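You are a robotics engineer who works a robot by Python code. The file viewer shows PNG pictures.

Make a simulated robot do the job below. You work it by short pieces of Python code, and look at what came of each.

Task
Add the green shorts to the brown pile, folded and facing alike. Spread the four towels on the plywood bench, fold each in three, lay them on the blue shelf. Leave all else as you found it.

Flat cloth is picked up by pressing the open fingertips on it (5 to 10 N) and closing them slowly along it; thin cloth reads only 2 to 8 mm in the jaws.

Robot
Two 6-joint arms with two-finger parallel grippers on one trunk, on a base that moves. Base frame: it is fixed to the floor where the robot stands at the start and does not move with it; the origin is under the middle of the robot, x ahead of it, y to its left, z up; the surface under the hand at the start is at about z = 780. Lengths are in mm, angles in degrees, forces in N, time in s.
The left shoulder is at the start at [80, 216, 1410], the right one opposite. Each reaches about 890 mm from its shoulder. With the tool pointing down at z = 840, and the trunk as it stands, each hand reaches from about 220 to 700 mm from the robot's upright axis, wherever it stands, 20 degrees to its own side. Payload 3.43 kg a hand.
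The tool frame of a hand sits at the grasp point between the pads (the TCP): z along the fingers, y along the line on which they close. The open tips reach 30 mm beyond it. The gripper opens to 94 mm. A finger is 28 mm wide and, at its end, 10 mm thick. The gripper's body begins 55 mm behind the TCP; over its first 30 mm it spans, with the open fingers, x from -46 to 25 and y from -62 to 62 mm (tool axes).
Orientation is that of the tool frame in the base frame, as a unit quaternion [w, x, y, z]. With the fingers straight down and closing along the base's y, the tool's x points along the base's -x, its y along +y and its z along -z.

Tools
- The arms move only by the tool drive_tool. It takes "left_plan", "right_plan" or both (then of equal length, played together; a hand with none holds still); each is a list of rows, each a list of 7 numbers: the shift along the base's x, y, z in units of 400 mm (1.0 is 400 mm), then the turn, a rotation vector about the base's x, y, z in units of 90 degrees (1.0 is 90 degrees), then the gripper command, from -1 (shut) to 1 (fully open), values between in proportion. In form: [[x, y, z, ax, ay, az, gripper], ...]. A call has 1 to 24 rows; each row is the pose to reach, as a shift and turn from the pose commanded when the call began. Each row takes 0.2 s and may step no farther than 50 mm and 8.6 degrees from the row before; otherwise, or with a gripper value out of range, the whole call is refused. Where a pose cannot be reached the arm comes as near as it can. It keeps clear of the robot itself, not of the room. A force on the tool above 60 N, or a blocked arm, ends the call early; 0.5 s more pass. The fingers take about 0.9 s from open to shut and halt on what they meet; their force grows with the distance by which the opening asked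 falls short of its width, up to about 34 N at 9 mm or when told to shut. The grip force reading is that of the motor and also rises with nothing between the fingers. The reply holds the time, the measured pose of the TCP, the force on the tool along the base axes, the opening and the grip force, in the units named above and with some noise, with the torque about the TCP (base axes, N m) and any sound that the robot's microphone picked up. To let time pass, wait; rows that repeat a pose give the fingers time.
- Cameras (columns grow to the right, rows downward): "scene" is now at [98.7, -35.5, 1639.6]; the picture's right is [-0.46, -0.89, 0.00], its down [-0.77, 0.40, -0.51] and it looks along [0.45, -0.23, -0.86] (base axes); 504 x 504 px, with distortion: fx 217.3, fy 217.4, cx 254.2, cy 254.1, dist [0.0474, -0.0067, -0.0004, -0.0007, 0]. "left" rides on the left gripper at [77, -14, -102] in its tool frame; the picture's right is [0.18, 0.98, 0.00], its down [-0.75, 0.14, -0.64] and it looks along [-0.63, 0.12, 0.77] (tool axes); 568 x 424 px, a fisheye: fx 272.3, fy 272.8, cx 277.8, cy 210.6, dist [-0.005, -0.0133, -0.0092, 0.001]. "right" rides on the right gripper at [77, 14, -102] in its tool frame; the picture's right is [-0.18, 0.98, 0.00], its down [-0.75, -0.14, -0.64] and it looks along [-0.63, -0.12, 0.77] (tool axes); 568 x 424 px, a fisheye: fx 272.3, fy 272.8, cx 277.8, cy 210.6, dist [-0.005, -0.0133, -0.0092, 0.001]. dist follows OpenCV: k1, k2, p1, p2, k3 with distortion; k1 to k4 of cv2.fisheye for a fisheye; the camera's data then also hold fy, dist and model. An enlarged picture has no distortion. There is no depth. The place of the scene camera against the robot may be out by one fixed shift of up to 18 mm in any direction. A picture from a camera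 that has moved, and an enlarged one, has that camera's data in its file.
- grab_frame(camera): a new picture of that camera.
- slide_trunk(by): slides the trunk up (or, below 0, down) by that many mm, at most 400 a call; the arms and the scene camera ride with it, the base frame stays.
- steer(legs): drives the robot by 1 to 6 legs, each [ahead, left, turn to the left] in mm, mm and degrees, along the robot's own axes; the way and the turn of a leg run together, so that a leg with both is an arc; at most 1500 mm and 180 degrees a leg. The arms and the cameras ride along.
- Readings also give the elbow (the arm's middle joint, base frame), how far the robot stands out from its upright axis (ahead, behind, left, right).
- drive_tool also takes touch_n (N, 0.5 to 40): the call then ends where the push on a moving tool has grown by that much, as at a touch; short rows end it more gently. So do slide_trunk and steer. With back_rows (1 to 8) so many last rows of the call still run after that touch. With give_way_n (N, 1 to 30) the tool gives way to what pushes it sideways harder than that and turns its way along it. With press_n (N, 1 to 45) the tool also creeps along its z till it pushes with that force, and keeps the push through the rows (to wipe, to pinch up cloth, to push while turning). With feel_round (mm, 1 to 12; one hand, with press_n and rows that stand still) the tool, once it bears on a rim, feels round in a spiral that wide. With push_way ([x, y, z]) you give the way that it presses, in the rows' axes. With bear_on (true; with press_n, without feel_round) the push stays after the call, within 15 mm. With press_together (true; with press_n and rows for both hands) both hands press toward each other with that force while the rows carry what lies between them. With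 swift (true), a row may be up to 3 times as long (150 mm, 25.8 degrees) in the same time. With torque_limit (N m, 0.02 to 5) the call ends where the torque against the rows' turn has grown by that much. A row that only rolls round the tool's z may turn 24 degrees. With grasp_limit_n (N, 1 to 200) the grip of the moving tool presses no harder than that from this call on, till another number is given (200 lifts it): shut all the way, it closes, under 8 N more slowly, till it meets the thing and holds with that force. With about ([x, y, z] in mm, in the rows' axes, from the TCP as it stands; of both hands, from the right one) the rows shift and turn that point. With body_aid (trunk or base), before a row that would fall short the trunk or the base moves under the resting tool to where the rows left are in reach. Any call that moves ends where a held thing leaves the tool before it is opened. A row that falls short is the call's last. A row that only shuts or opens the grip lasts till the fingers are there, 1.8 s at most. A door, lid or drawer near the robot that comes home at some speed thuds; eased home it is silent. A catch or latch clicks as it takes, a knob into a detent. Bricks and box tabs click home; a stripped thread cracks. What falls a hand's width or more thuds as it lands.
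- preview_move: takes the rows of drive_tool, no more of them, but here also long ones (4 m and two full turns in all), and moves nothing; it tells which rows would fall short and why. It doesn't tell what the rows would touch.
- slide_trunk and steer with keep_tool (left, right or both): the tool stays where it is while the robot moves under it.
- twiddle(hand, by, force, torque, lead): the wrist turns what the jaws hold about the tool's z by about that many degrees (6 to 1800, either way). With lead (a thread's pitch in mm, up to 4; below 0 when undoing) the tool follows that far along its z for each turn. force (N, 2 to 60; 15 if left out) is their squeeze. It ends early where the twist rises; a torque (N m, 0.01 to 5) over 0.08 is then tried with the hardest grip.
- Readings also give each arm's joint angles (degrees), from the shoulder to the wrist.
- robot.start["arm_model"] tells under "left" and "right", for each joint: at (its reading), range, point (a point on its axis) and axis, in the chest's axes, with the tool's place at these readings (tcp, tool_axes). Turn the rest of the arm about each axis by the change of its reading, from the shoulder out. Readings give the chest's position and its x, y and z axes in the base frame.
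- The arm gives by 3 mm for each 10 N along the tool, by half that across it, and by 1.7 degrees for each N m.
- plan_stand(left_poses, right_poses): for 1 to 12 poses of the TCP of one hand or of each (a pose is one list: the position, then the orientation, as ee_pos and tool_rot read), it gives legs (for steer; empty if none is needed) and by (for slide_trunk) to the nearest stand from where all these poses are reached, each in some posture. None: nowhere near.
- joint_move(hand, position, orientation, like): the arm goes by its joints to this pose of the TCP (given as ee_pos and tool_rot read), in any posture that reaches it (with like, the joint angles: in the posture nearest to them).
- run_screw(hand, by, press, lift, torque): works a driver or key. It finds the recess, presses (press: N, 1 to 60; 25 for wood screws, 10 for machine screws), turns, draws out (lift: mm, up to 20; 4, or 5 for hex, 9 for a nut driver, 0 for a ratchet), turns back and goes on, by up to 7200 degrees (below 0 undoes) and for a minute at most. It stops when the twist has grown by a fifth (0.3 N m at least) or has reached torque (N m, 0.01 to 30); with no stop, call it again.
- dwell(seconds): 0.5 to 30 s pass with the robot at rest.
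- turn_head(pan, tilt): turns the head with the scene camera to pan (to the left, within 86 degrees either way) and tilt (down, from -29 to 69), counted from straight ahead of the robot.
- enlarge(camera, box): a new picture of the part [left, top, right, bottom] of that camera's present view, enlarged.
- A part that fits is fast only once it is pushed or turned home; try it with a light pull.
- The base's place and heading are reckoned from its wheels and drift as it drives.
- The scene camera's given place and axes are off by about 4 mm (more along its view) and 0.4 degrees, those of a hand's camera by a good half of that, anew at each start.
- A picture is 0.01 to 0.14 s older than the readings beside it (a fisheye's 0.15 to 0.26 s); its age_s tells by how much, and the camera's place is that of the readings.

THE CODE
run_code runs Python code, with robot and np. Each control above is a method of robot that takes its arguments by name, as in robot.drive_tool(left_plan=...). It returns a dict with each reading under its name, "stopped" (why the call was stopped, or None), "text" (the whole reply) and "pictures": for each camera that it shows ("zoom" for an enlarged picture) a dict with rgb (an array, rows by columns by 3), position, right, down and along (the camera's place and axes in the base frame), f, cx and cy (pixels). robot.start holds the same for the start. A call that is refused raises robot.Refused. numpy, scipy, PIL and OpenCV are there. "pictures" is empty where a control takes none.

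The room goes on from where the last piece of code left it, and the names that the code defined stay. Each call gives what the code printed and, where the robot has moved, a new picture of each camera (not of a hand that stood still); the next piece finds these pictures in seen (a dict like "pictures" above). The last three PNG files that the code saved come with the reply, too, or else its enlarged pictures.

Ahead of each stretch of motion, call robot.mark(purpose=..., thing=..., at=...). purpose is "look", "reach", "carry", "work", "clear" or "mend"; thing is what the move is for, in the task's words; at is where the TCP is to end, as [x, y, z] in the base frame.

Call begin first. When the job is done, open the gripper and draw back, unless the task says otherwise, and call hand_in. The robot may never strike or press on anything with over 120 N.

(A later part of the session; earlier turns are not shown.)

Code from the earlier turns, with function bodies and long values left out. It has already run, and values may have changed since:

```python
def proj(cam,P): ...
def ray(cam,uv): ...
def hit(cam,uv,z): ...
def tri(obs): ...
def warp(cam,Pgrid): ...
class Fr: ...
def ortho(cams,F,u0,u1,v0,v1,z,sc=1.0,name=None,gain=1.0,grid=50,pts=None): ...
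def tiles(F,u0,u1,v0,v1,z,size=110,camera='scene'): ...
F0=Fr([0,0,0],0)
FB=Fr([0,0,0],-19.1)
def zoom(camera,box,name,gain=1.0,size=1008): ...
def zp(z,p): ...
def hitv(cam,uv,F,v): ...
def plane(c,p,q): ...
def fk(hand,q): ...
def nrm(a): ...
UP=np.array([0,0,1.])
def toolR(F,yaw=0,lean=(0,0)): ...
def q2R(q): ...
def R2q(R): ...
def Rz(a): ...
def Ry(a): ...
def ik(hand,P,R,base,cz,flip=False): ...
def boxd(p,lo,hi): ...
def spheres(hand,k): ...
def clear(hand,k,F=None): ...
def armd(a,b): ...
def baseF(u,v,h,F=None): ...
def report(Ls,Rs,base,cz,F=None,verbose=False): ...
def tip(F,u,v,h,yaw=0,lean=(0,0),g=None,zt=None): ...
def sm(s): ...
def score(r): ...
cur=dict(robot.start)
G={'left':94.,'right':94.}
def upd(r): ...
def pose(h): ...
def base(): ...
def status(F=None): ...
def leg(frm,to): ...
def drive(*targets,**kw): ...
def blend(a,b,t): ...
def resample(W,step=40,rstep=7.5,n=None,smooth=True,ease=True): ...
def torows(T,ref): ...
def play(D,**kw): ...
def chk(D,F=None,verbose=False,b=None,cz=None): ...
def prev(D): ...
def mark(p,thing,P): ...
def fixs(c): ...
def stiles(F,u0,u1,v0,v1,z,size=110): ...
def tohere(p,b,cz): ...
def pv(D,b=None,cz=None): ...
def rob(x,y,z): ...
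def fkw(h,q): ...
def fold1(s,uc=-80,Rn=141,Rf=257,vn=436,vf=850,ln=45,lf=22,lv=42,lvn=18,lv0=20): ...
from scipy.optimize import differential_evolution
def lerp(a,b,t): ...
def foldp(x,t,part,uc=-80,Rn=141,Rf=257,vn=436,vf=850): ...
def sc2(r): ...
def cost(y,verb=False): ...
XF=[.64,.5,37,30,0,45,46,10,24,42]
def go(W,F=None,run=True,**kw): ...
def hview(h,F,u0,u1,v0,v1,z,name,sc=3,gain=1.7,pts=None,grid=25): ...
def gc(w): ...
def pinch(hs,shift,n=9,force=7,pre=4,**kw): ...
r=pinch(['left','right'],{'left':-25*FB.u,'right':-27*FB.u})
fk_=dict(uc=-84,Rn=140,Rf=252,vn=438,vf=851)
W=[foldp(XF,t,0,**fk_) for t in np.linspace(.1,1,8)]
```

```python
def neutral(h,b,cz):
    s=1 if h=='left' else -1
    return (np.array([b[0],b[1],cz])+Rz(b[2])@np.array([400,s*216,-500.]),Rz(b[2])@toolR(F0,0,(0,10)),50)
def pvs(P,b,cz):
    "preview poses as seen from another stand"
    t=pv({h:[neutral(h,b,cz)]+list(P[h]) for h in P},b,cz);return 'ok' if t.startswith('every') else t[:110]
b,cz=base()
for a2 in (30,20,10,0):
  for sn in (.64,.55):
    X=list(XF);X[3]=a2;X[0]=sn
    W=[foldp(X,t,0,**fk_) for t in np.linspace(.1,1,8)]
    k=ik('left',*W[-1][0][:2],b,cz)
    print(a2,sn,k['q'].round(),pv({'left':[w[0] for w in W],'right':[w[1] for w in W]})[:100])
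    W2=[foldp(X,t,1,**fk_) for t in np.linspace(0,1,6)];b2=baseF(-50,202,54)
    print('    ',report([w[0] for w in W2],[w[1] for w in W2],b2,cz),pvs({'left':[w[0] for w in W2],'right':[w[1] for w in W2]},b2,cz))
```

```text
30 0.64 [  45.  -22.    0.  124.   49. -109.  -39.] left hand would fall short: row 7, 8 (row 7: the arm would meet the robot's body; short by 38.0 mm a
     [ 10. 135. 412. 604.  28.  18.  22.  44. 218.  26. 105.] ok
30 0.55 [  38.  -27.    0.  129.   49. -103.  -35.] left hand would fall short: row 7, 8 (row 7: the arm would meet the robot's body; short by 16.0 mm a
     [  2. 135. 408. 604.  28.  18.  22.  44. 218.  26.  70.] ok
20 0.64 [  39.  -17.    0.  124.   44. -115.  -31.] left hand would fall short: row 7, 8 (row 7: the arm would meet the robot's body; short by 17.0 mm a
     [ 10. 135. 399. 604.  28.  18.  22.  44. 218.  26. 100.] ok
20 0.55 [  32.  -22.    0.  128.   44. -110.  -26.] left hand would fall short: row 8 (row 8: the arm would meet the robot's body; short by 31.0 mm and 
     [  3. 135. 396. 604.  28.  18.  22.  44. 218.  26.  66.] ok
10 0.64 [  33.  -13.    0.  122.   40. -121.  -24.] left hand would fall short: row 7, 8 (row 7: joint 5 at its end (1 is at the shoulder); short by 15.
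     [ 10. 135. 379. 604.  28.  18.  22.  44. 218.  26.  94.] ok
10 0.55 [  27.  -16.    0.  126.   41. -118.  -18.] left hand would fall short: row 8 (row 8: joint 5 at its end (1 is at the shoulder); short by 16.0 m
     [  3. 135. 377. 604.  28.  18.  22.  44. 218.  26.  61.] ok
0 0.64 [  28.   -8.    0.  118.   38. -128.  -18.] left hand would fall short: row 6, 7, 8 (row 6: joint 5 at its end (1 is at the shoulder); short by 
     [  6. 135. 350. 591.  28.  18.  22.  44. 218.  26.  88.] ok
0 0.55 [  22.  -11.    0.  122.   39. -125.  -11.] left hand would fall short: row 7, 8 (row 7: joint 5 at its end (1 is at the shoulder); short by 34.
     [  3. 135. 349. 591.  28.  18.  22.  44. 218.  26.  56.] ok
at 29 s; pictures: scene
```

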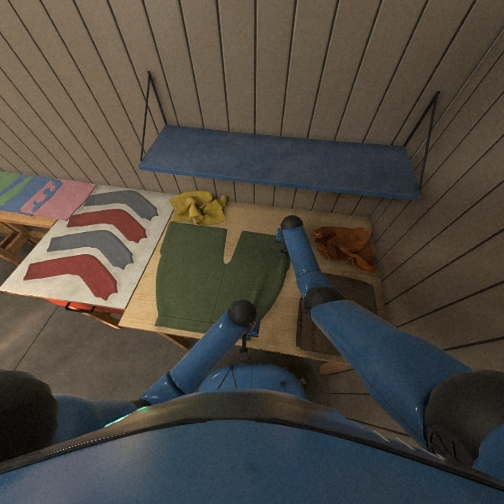

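```python
_ik=ik
def ik(hand,P,R,base_,cz,flip=False):
    k=_ik(hand,P,R,base_,cz,flip)
    e=np.hypot(*(k['E'][:2]-np.array(base_[:2])))
    k['m']=min(k['m'],(e-180)/2.);return k
b1=(121,153,8.8);c1=1368
def cost(y,verb=False):
    b2=y[0:3];x=y[3:]
    items=[(foldp(x,t,0,**fk_),b1,c1) for t in(.5,1)]+[(foldp(x,1,0,**fk_),lerp(b1,b2,t),c1) for t in(.33,.66)]+[(foldp(x,t,1,**fk_),b2,c1) for t in(0,.5,1)]
    rs=[report([p[0]],[p[1]],baseF(*b),c) for p,b,c in items]
    if verb: print(np.array(rs))
    s=np.array([sc2(r) for r in rs]);return -s.min()-.03*s.mean()
bd=[(-160,40),(150,210),(10,60),(.4,.8),(.45,.65),(0,50),(0,35),(-10,25),(30,48),(42,55),(0,30),(20,35),(25,46)]
o=differential_evolution(cost,bd,popsize=6,maxiter=70,seed=1,polish=False,tol=0)
print(o.fun,o.x.round(2));cost(o.x,True)
X=o.x[3:];b2=baseF(*o.x[:3])
W=[foldp(X,t,0,**fk_) for t in np.linspace(.1,1,8)]
print(pv({'left':[w[0] for w in W],'right':[w[1] for w in W]})[:100])
W2=[foldp(X,t,1,**fk_) for t in np.linspace(0,1,6)]
print(pvs({'left':[w[0] for w in W2],'right':[w[1] for w in W2]},b2,c1))
for t in (.25,.5,.75): print(pvs({'left':[W[-1][0]],'right':[W[-1][1]]},baseF(*lerp(b1,o.x[:3],t)),c1))
```

```text
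-10.234285714285715 [-55.56 196.15  54.44   0.8    0.6   31.45  20.53  -3.2   47.88  43.01  27.65  20.85  39.94]
[[ 10. 363. 377. 567. 174.  34. 126.  70. 184. 166. 147.]
 [  3. 264. 410. 572. 111.  16.  11.  55. 184. 192. 217.]
 [ 12. 271. 410. 622. 111.  33. 113.  55. 219. 192. 193.]
 [ 21. 261. 410. 622. 111.  39. 211.  55. 219. 182. 168.]
 [ 15. 242. 410. 622. 111.  24. 294.  55. 219. 168. 127.]
 [ 23. 204. 429. 625.  69.  33. 165.  90. 218. 135. 115.]
 [ 26. 161. 451. 627.  23.  38.  36. 161. 217.  33. 148.]]
left hand would fall short: row 7, 8 (row 7: the arm would meet the robot's body; short by 42.0 mm a
ok
ok
ok
ok
at 29 s; pictures: scene
```

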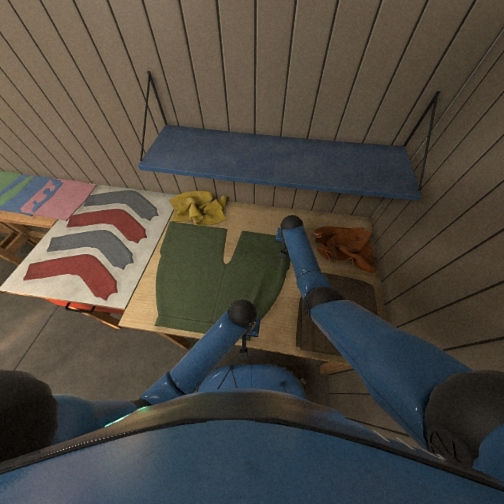

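```python
uc=-84
A=[(tip(FB,uc+128,438,38,0,(2,3)),tip(FB,uc+232,851,55,0,(0,28))),
   (tip(FB,uc+100,438,72,-3,(8,8)),tip(FB,uc+185,851,115,-3,(0,40))),
   (tip(FB,uc+65,438,92,-6,(16,12)),tip(FB,uc+110,851,165,-6,(4,45)))]
print(report([a[0] for a in A],[a[1] for a in A],*base()),pv({'left':[a[0] for a in A],'right':[a[1] for a in A]})[:150])
th=12.;cv=438-65/np.tan(np.radians(th/2));C=FB.w(uc,cv,0)
def rotabout(p,C,th): return (C+Rz(th)@(p[0]-C),Rz(th)@p[1],p[2])
b,cz=base();pb=C+Rz(th)@(np.array([b[0],b[1],0])-C);bm=(pb[0],pb[1],b[2]+th)
print(FB.l(pb).round())
M=[rotabout(p,C,th) for p in A[-1]];print([FB.l(m[0]+30*m[1][:,2]).round() for m in M])
b2=baseF(-55,196,52)
for t in(0,.33,.66,1):
    bb=lerp(bm,b2,t);print(report([M[0]],[M[1]],bb,cz),pvs({'left':[M[0]],'right':[M[1]]},bb,cz))
Cc=[(tip(FB,uc-105,438,65,3,(30,15)),tip(FB,uc-190,851,120,3,(14,43))),
    (tip(FB,uc-130,438,32,0,(42,15)),tip(FB,uc-235,851,55,0,(22,40))),
    (tip(FB,uc-138,438,14,0,(45,15)),tip(FB,uc-250,851,17,0,(24,38)))]
print(report([a[0] for a in Cc],[a[1] for a in Cc],b2,cz),pvs({'left':[M[0]]+[a[0] for a in Cc],'right':[M[1]]+[a[1] for a in Cc]},b2,cz))
```

```text
[ 13. 272. 365. 453. 118.  28.  83.  55. 184. 114. 106.] every row is in reach
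[ 47. 189.   0.]
[array([-149.,  438.,  874.]), array([-191.,  851.,  947.])]
[ 13. 350. 389. 615. 155.  28. 102.  55. 218. 182. 111.] ok
[ 17. 327. 389. 615. 155.  40. 162.  55. 218. 182.  95.] ok
[  8. 301. 389. 615. 155.  39. 218.  55. 218. 178.  76.] ok
[ -5. 273. 389. 615. 155.  29. 268.  55. 218. 169.  45.] left hand would fall short: row 2 (row 2: the arm would meet the robot's body; short by 13.0 mm and 2.0 degree
[ 14. 151. 399. 611.  30.  29.  20.  84. 217.  37.  68.] left hand would fall short: row 2 (row 2: the arm would meet the robot's body; short by 13.0 mm and 2.0 degree
at 29 s; pictures: scene
```

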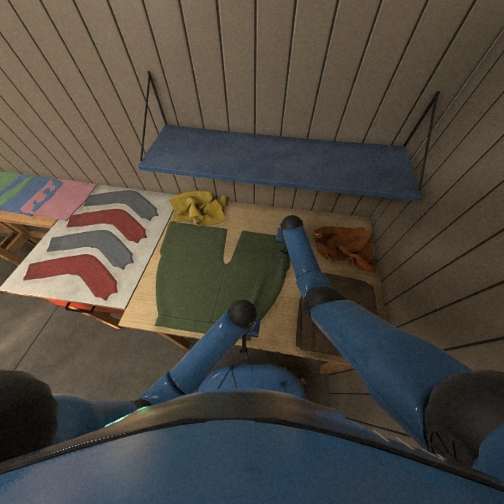

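```python
A=[(tip(FB,uc+128,438,38,0,(4,3)),tip(FB,uc+232,851,55,0,(0,28))),
   (tip(FB,uc+100,438,72,-3,(15,8)),tip(FB,uc+185,851,115,-3,(0,40))),
   (tip(FB,uc+65,438,92,-6,(28,10)),tip(FB,uc+110,851,165,-6,(4,45)))]
ok=[pv({'left':[a[0] for a in A],'right':[a[1] for a in A]})[:150]]
print(report([a[0] for a in A],[a[1] for a in A],*base()),ok)
M=[rotabout(p,C,th) for p in A[-1]]
b2=baseF(-60,196,50)
for t in(0,.33,.66,1):
    bb=lerp(bm,b2,t);ok.append(pvs({'left':[M[0]],'right':[M[1]]},bb,cz));print(report([M[0]],[M[1]],bb,cz),ok[-1])
ok.append(pvs({'left':[M[0]]+[a[0] for a in Cc],'right':[M[1]]+[a[1] for a in Cc]},b2,cz))
print(report([a[0] for a in Cc],[a[1] for a in Cc],b2,cz),ok[-1])
if all(o[:2] in('ok','ev') for o in ok):
    mark('work','green shorts',Cc[-1][1][0])
    go({'left':[a[0] for a in A],'right':[a[1] for a in A]},step=24);status()
```

```text
[ 15. 275. 365. 458. 116.  28.  83.  55. 184. 114. 112.] ['every row is in reach']
[ 16. 331. 391. 616. 139.  28. 102.  55. 218. 182. 132.] ok
[ 20. 314. 391. 616. 139.  40. 161.  55. 218. 182. 115.] ok
[ 18. 293. 391. 616. 139.  39. 216.  55. 218. 179.  94.] ok
[  4. 270. 391. 616. 139.  30. 265.  55. 218. 169.  66.] ok
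[ 15. 157. 399. 611.  30.  29.  17.  84. 217.  37.  69.] ok
rows 11 L [ 14. 240. 361. 439.  90.] R [ 28.  52.  55. 184.  87.] arms 113.0
t 31.6 base [ 120.  155. 1368.] h 8.8
left tip [-21.4 437.5 871.5] lean [28. 11.] w 6.6 gf 6.4 F [1.3, -0.4, -1.0] q [-2, -24, 0, 131, 29, -98, -7]
right tip [ 25.8 850.7 943. ] lean [ 5. 45.] w 7.8 gf 21.4 F [-1.2, -0.6, -0.6] q [-28, 28, 0, 76, -30, -70, 44]
at 32 s; pictures: scene, right, left
```

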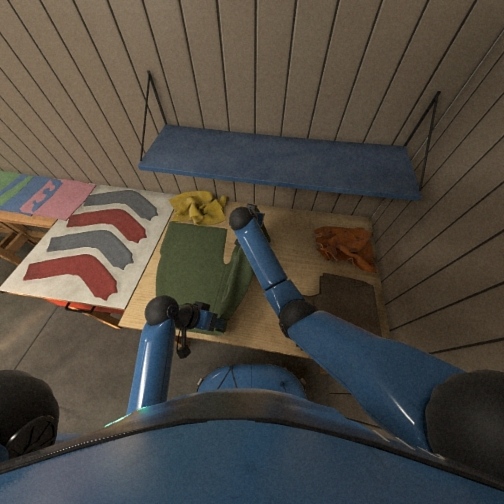

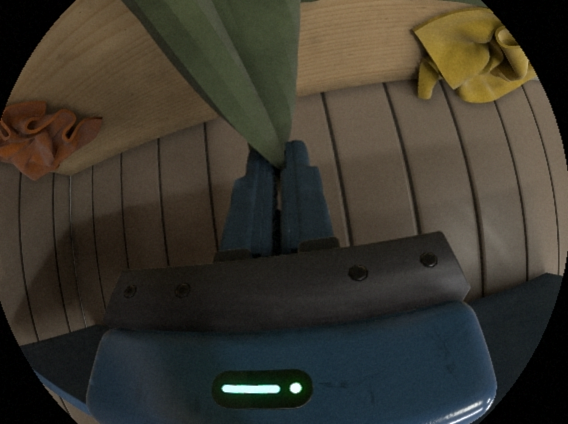

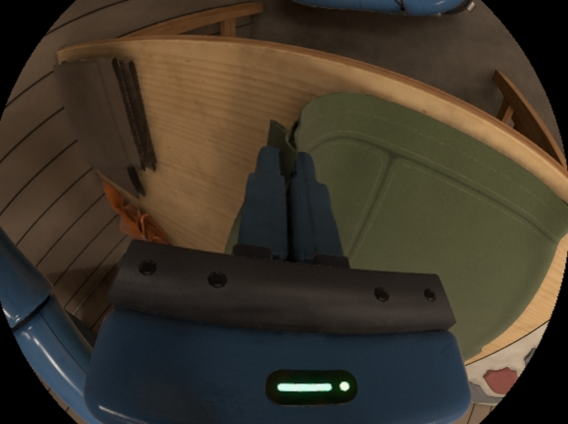

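```python
T=stiles(FB,200,560,380,760,795,size=80)
ortho(T,FB,180,580,370,780,795,2.4,'a.png',gain=2.0,grid=25);
drive(bm);status()
drive(b2,keep_tool='both');status()
upd(robot.turn_head(pan=-25,tilt=58));
```

```text
t 34.2 base [  47.  187. 1368.] h 20.9
left tip [-150.7  433.5  871.4] lean [26. 16.] w 6.6 gf 5.3 F [2.2, 0.2, -0.8] q [-2, -24, 0, 131, 29, -98, -7]
right tip [-191.8  847.8  943.3] lean [-7. 45.] w 2.9 gf 4.8 F [0.8, -0.6, -1.1] q [-28, 28, 0, 76, -30, -70, 44]
t 39.0 base [ -58.  195. 1368.] h 50.0
left tip [-148.7  432.7  871.5] lean [25. 16.] w 6.6 gf 5.9 F [0.9, -0.4, -1.1] q [-52, -9, 0, 119, 24, -92, 13]
right tip [-189.6  846.7  942.7] lean [-7. 45.] w 2.9 gf 4.5 F [-1.2, -1.9, -0.3] q [15, -2, 0, 117, -20, -75, 27]
at 40 s; pictures: scene, right, left, a.png
```

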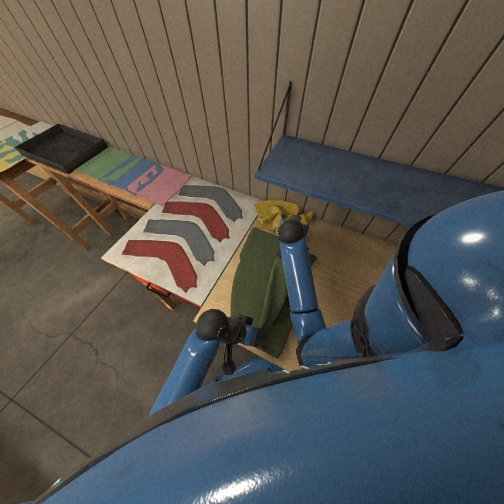

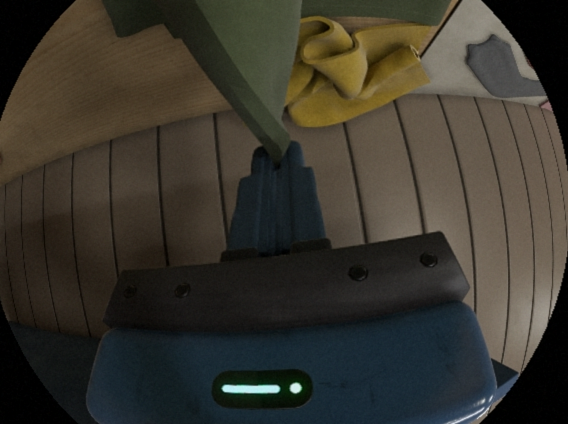

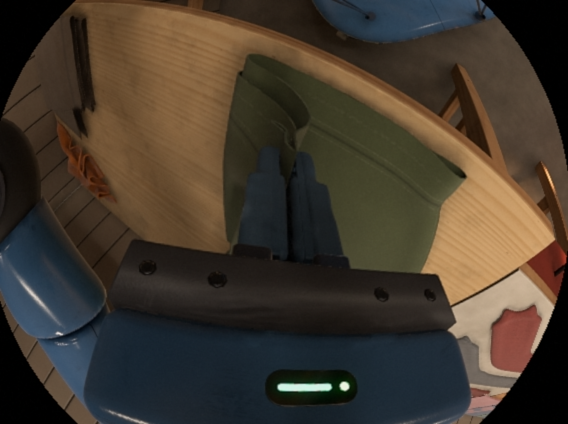

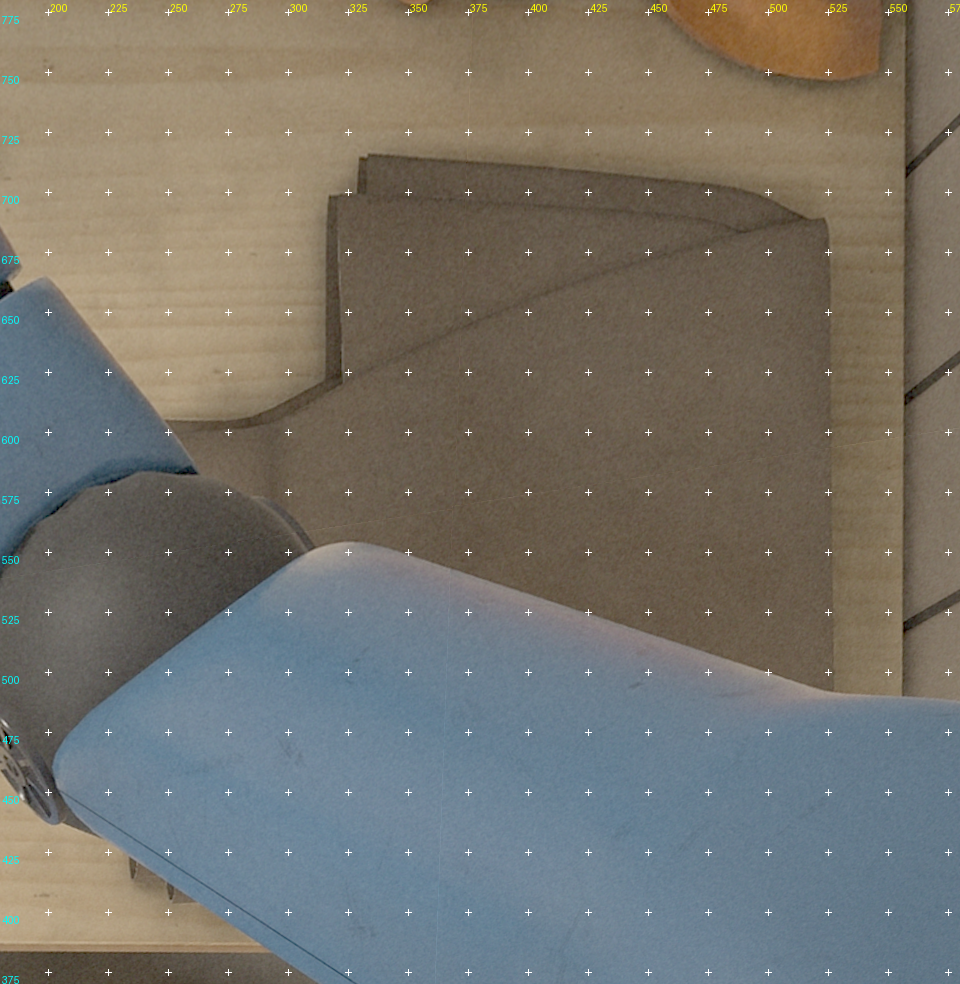

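```python
z=zoom('scene',[205,200,355,370],'a.png',1.7)
z=zoom('right',[130,0,430,230],'b.png',1.7)
hview('left',FB,-420,120,370,750,783,'c.png',sc=1.9);
```

```text
at 40 s; pictures: a.png, b.png, c.png
```

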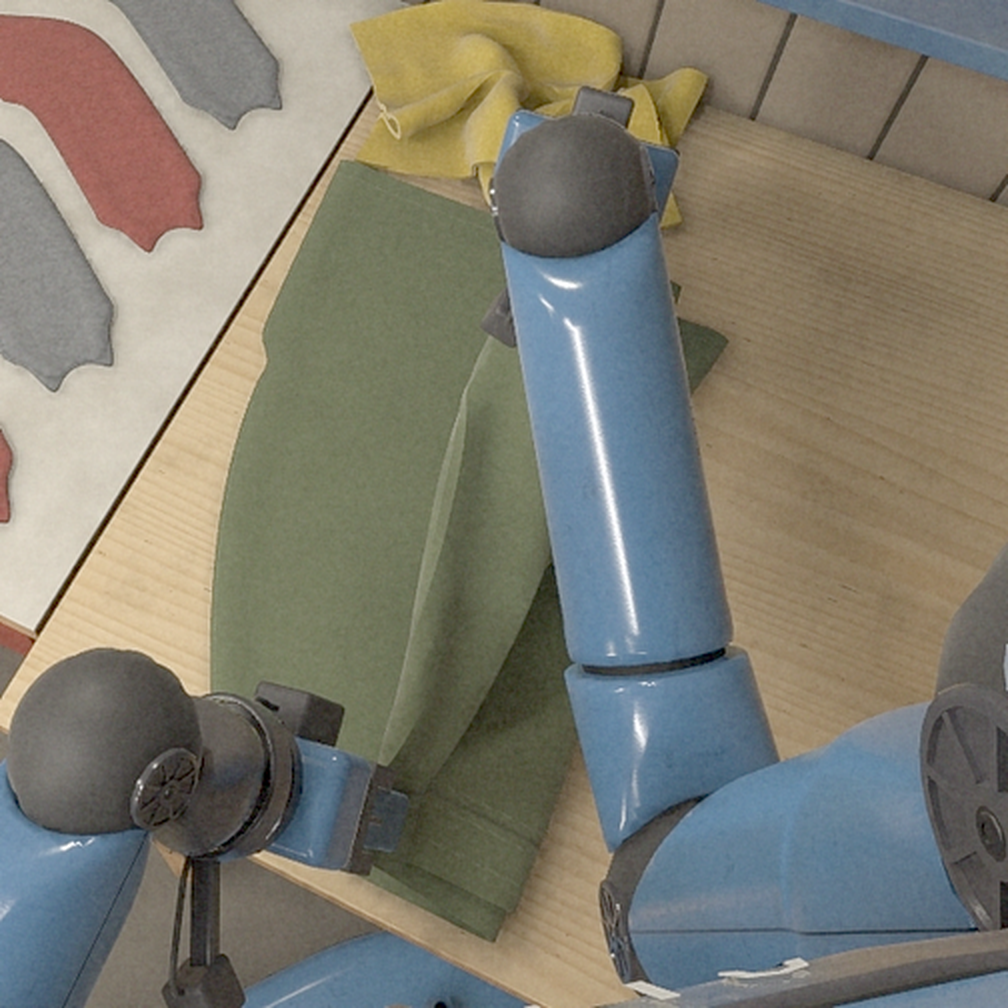

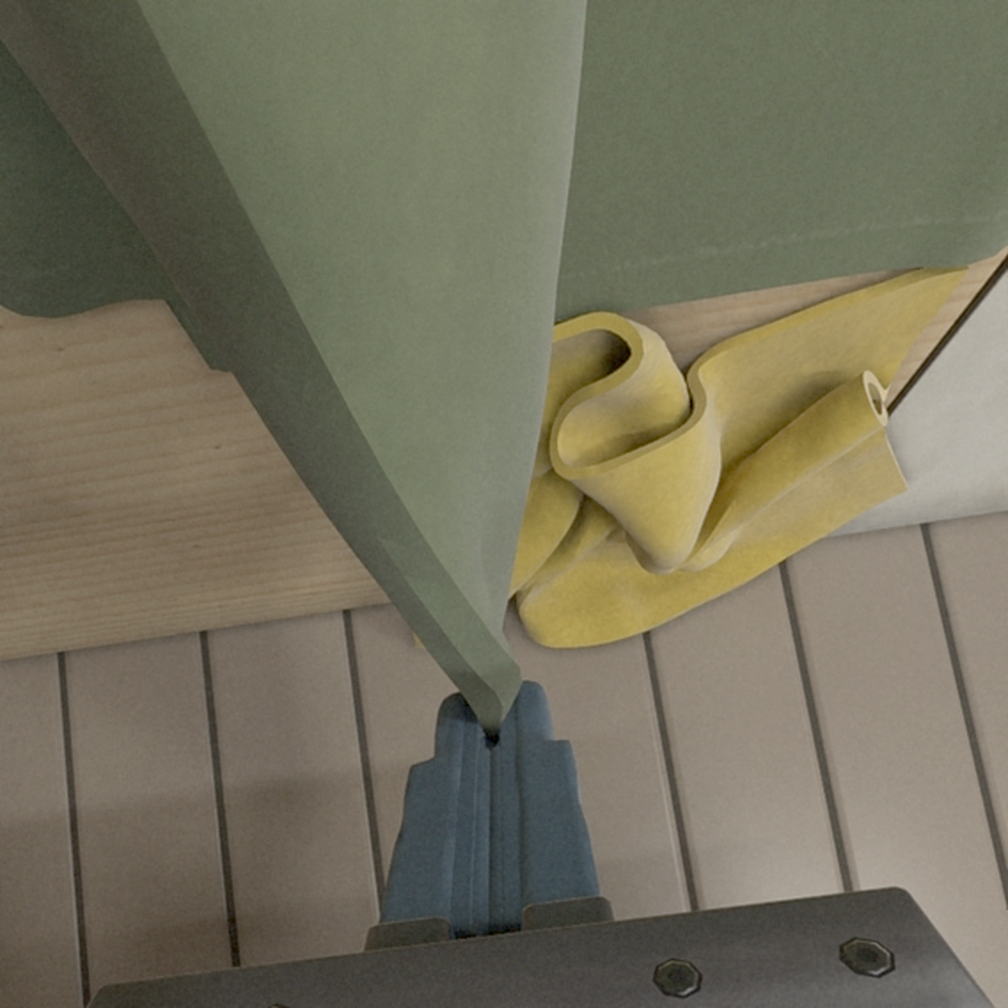

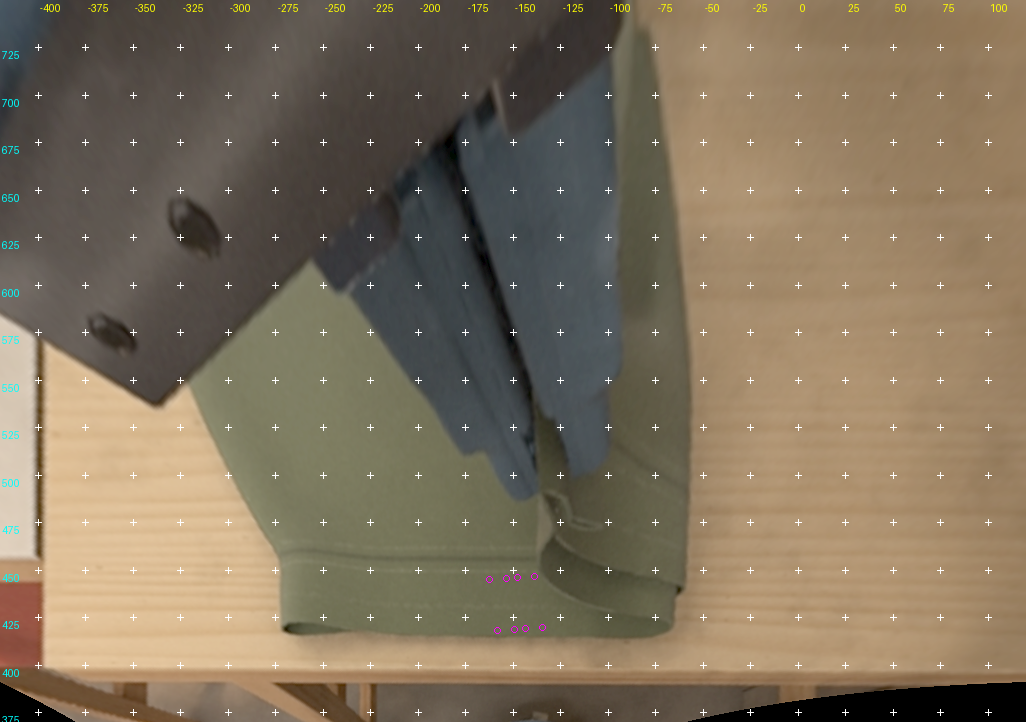

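```python
uc=-76
Cc=[(tip(FB,uc-108,437,65,3,(33,15)),tip(FB,uc-190,851,120,3,(14,43))),
    (tip(FB,uc-130,438,34,0,(42,15)),tip(FB,uc-235,852,58,0,(22,40))),
    (tip(FB,uc-138,438,18,0,(45,15)),tip(FB,uc-250,852,22,0,(24,38)))]
go({'left':[a[0] for a in Cc],'right':[a[1] for a in Cc]},step=22);status()
z=zoom('scene',[205,200,355,370],'a.png',1.7)
```

```text
rows 11 L [  5. 161. 396. 611.  34.] R [ 30.  23.  63. 216.  42.] arms 69.0
t 43.1 base [ -58.  195. 1368.] h 50.0
left tip [-214.1  438.6  799.9] lean [46. 19.] w 6.6 gf 6.0 F [0.4, -2.3, 0.2] q [-28, -5, 0, 93, 47, -91, -22]
right tip [-326.2  851.9  804.6] lean [28. 40.] w 3.0 gf 5.4 F [0.1, -1.7, 1.3] q [-5, 33, 0, 42, -46, -78, 67]
at 43 s; pictures: scene, right, left, a.png
```

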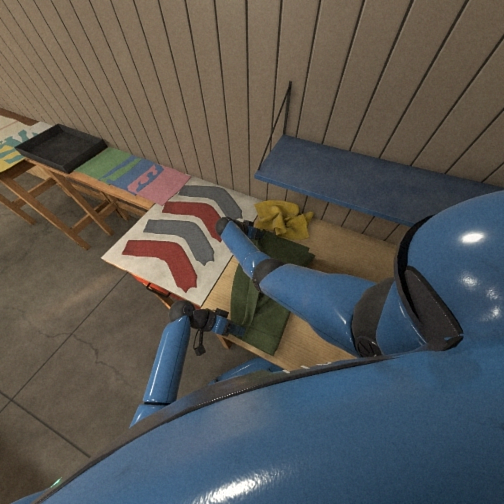

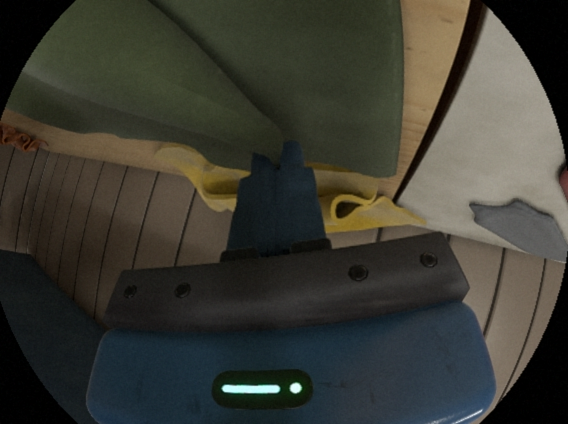

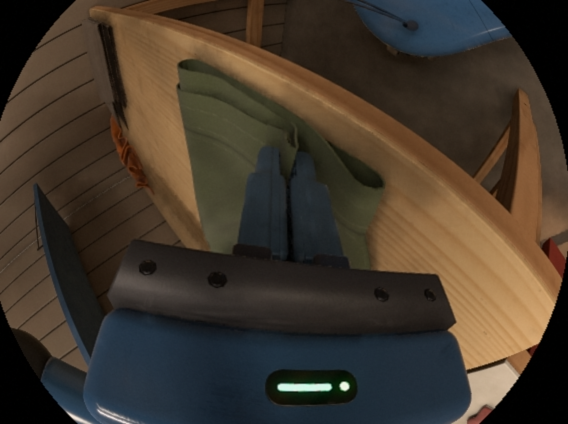

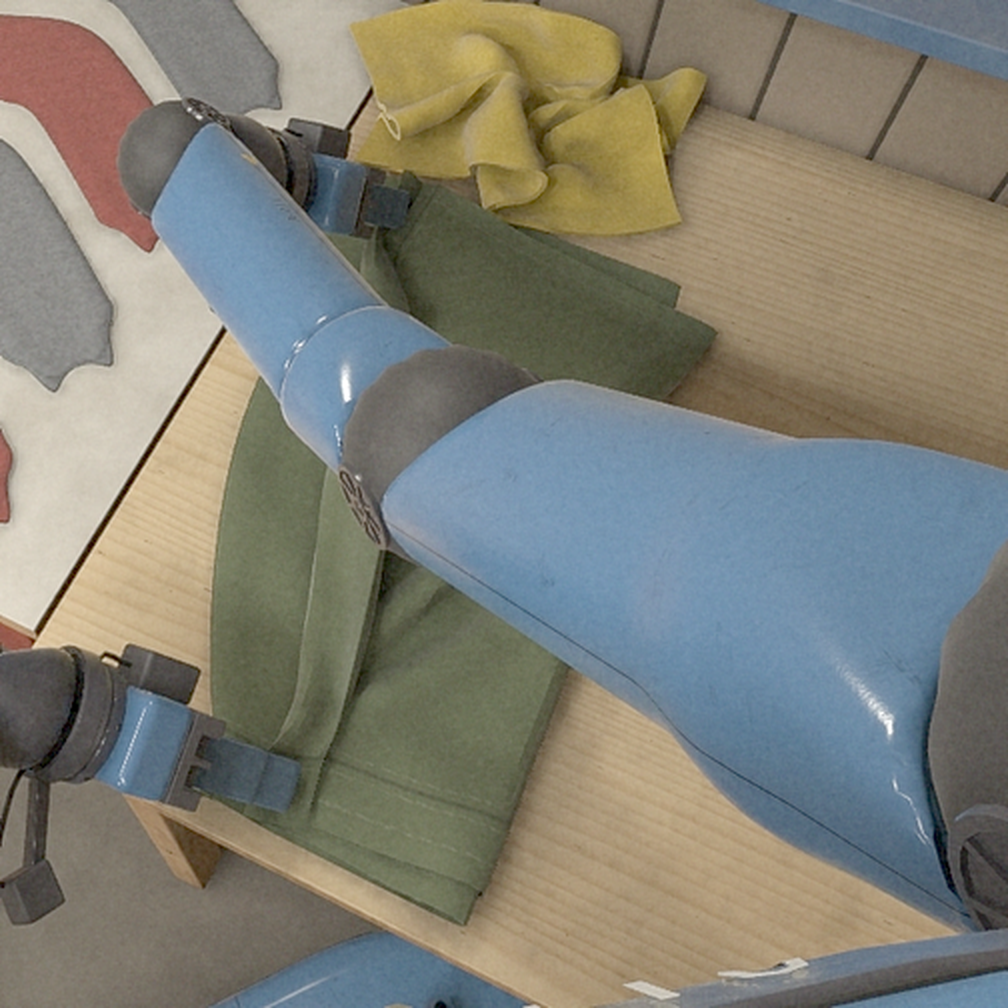

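```python
T=stiles(FB,-420,-40,380,930,785,size=80)
ortho(T,FB,-450,0,370,950,785,1.8,'a.png',gain=1.7,grid=50);
z=zoom('left',[150,30,420,230],'b.png',1.8)
z=zoom('right',[0,0,430,230],'c.png',1.8)
```

```text
at 43 s; pictures: a.png, b.png, c.png
```

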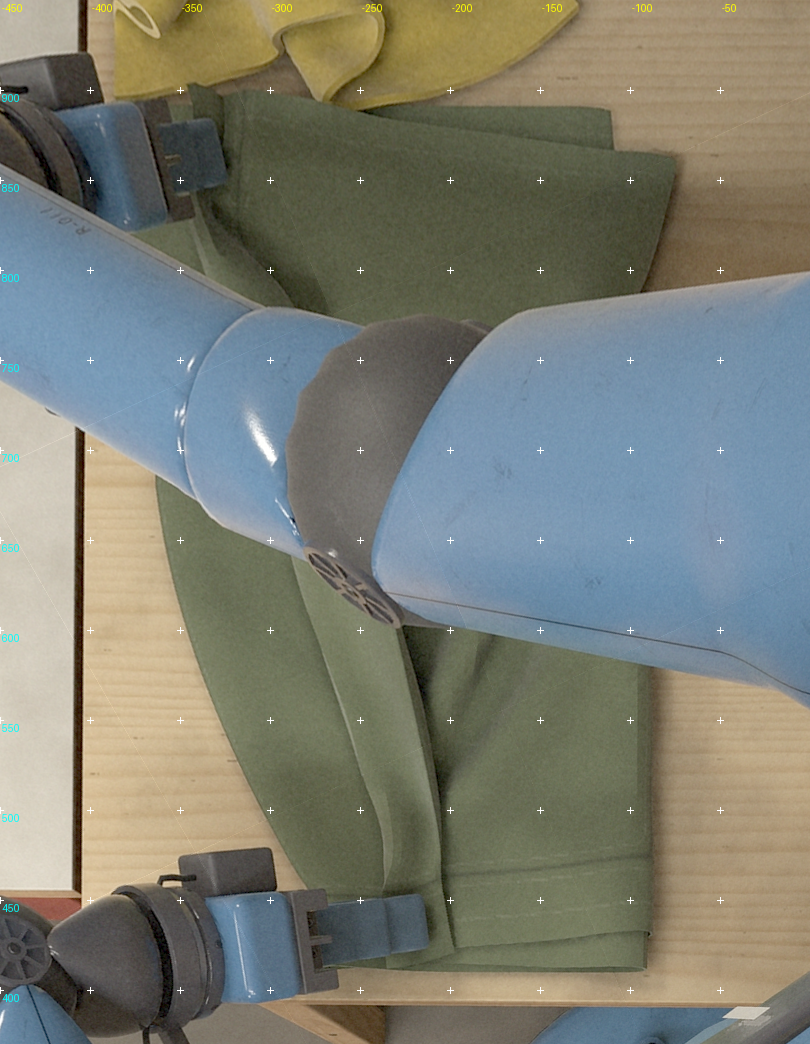

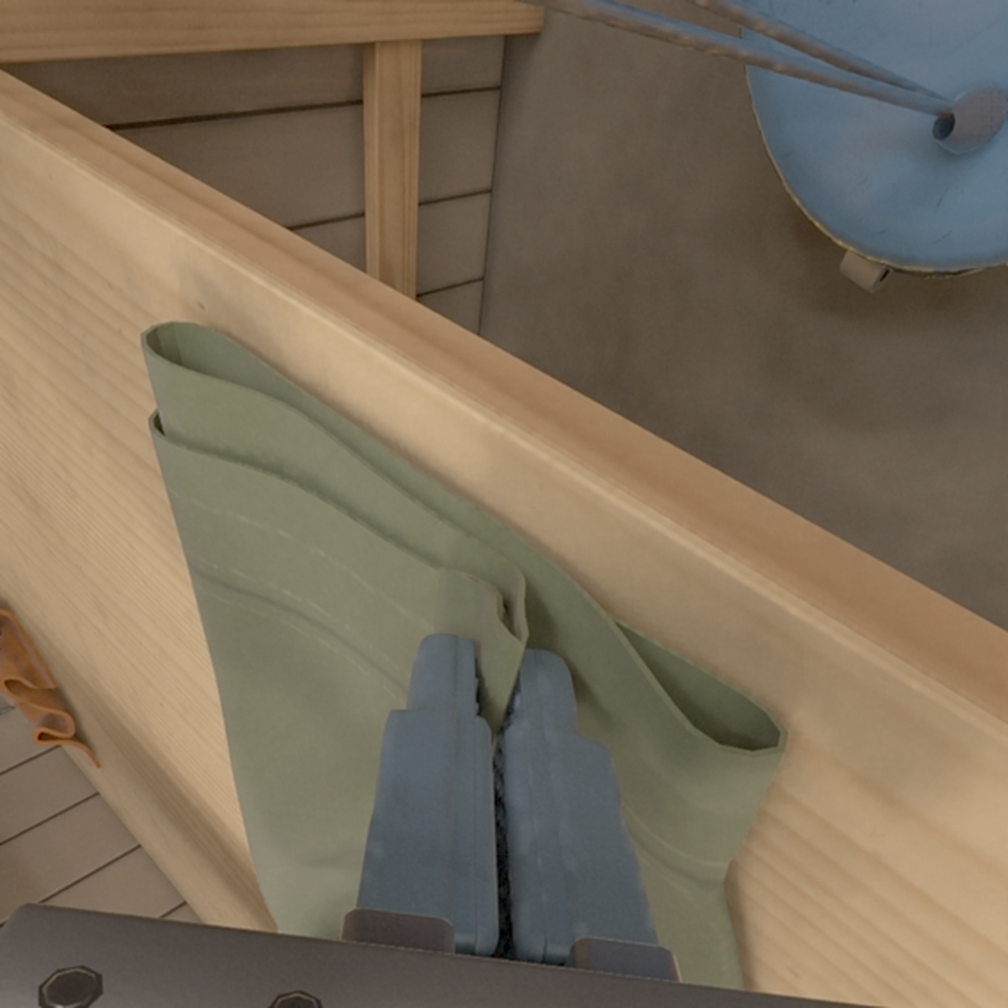

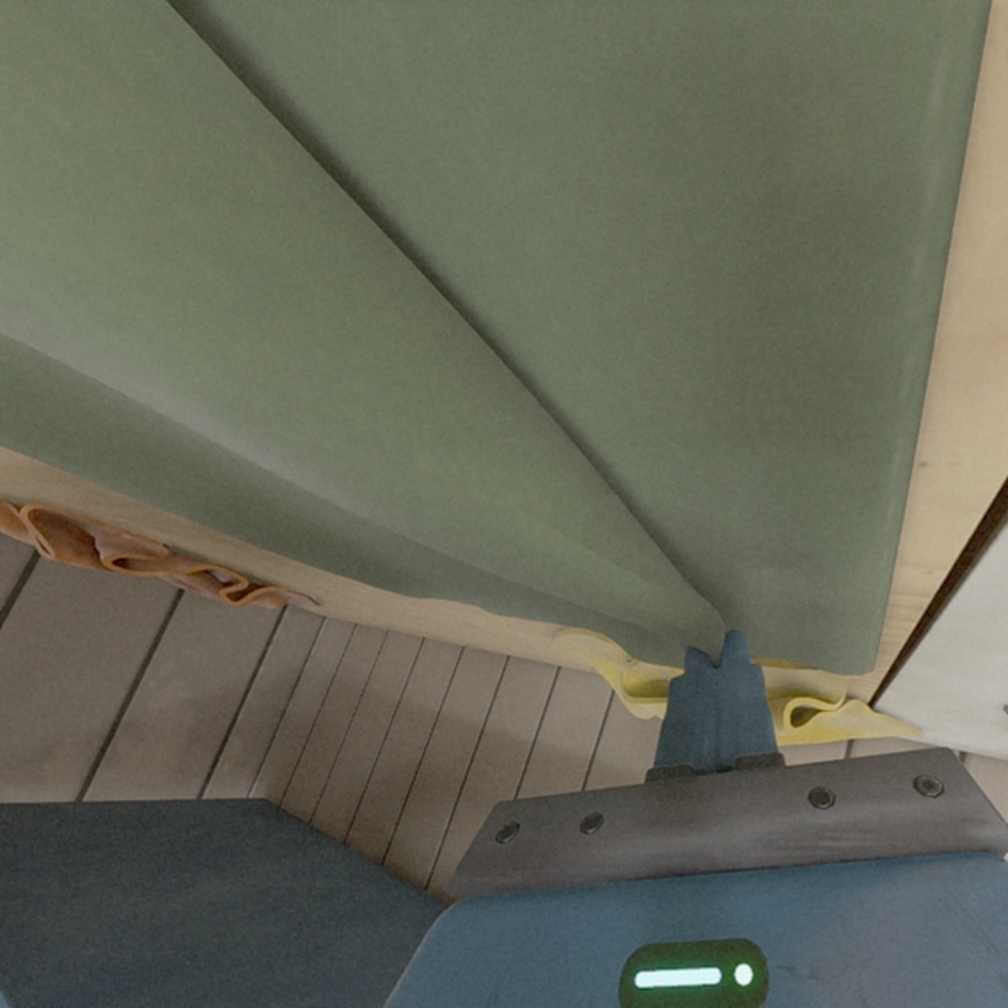

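```python
go({'right':[tip(FB,-358,846,20,0,(22,43))]},step=14);status()
Lp=pose('left');Rp=pose('right')
def off(p,d,g=None,R=None): return (p[0]+np.asarray(d,float),p[1] if R is None else R,g)
mark('clear','green shorts',Lp[0]+80*UP)
D=resample({'left':[off(Lp,5*UP,30)],'right':[off(Rp,4*UP,30)]},n=3,ease=False)
play(D);status()
z=zoom('scene',[205,200,355,370],'a.png',1.7)
```

```text
rows 4 L [ 24. 162. 422. 611.  34.] R [ 29.   9. 153. 217.  30.] arms 134.0
t 44.4 base [ -58.  195. 1368.] h 50.0
left tip [-213.9  438.7  800.1] lean [46. 19.] w 6.6 gf 6.8 F [1.1, -1.8, 0.5] q [-28, -5, 0, 93, 47, -91, -22]
right tip [-357.6  845.6  801.8] lean [27. 45.] w 3.0 gf 5.5 F [-1.7, -2.3, -0.9] q [-9, 38, 0, 32, -51, -74, 76]
t 45.5 base [ -58.  195. 1368.] h 50.0
left tip [-213.5  438.2  804.7] lean [46. 19.] w 29.4 gf 0.0 F [0.0, -0.6, 0.7] q [-28, -5, 0, 94, 48, -92, -22]
right tip [-357.9  846.2  805.8] lean [27. 45.] w 30.1 gf 0.1 F [1.1, -2.1, -1.3] q [-9, 37, 0, 34, -50, -74, 74]
at 46 s; pictures: scene, right, left, a.png
```

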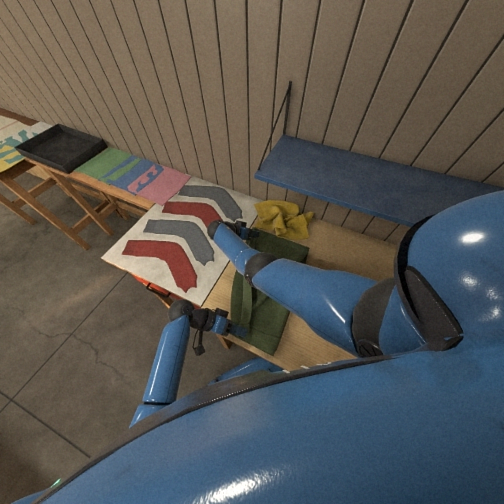

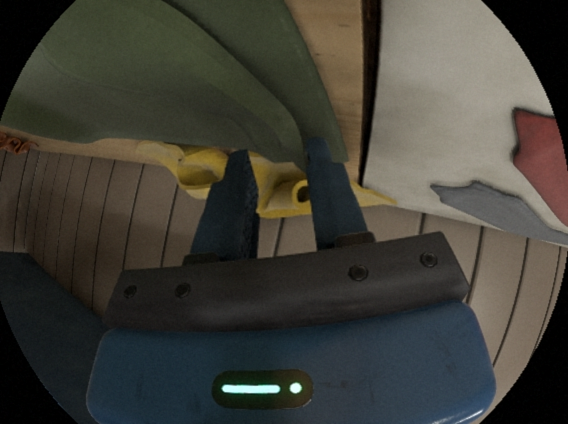

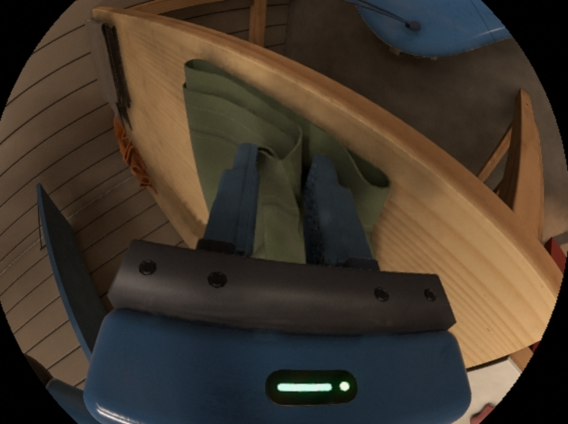

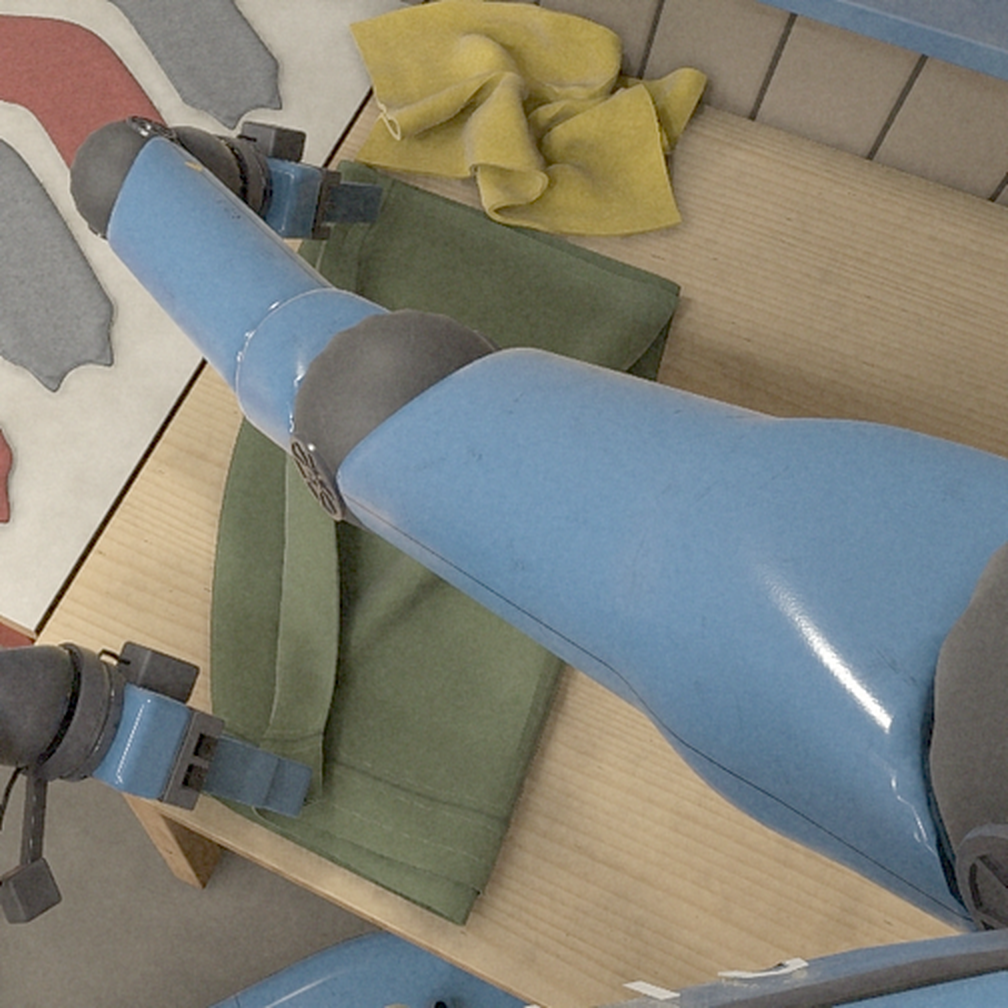

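```python
go({'left':[tip(FB,-245,440,19,0,(25,12),30),tip(FB,-290,440,17,0,(15,8),30),tip(FB,-320,445,70,0,(10,10),40)],
    'right':[tip(FB,-368,835,40,0,(18,43),30),tip(FB,-330,790,90,0,(10,35),35),tip(FB,-150,720,130,0,(0,25),40)]},step=28);status()
z=zoom('scene',[205,200,355,370],'a.png',1.7)
```

```text
rows 14 L [ 12. 172. 380. 601.  43.] R [ 17.  15. 130. 225.  38.] arms 86.0
t 48.8 base [ -58.  195. 1368.] h 50.0
left tip [-320.5  445.1  852.6] lean [10. 10.] w 39.7 gf 0.1 F [1.1, -0.2, -0.8] q [-32, -1, 0, 112, 13, -103, -14]
right tip [-149.8  719.8  911.9] lean [-0. 25.] w 40.2 gf 0.0 F [0.7, -1.5, 0.6] q [11, -10, 0, 129, -16, -98, 34]
at 49 s; pictures: scene, right, left, a.png
```

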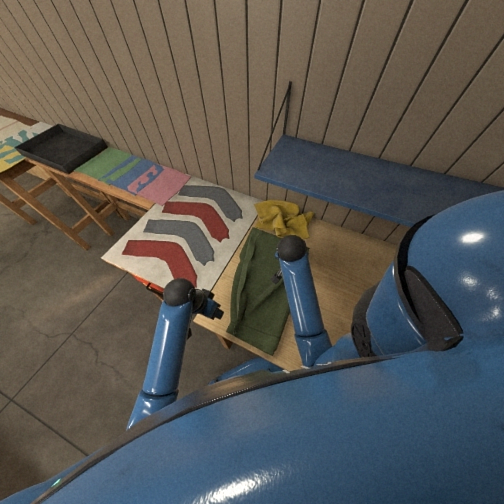

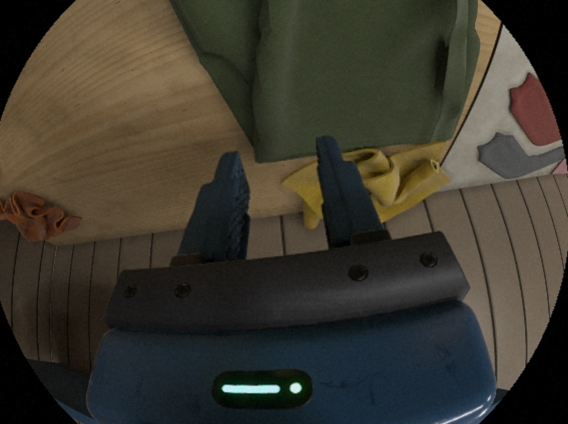

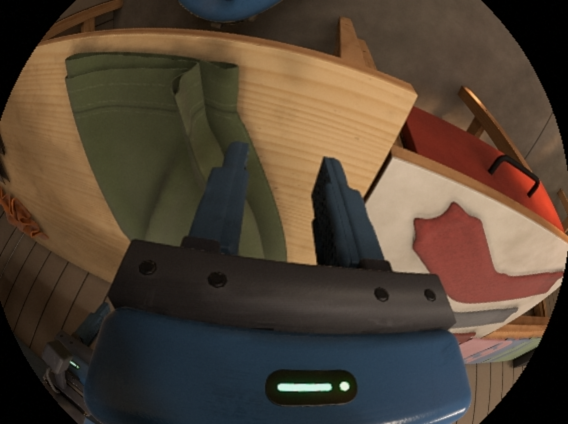

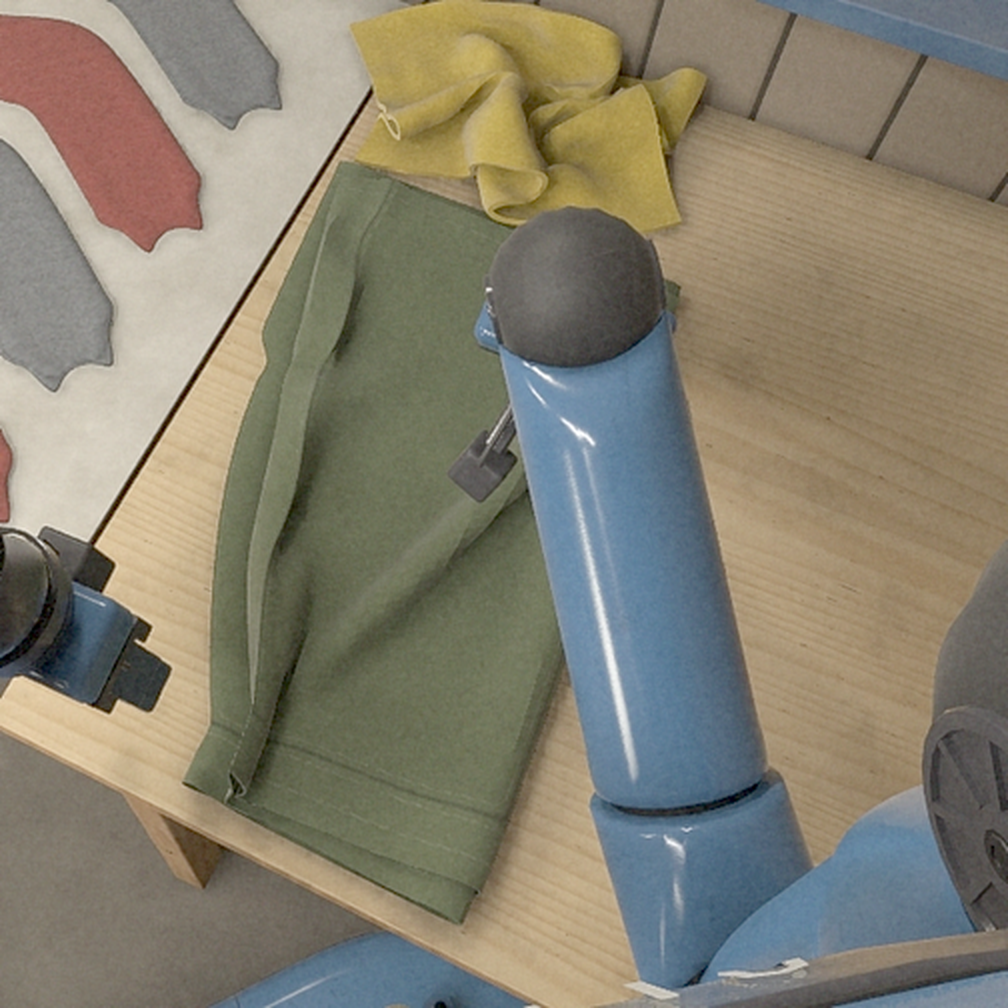

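```python
T=stiles(FB,-420,-40,380,930,785,size=80)
ortho(T,FB,-450,0,370,950,785,1.8,'a.png',gain=1.7,grid=50);
z=zoom('left',[130,30,270,170],'b.png',1.8)
z=zoom('right',[330,0,520,190],'c.png',1.8)
```

```text
at 49 s; pictures: a.png, b.png, c.png
```

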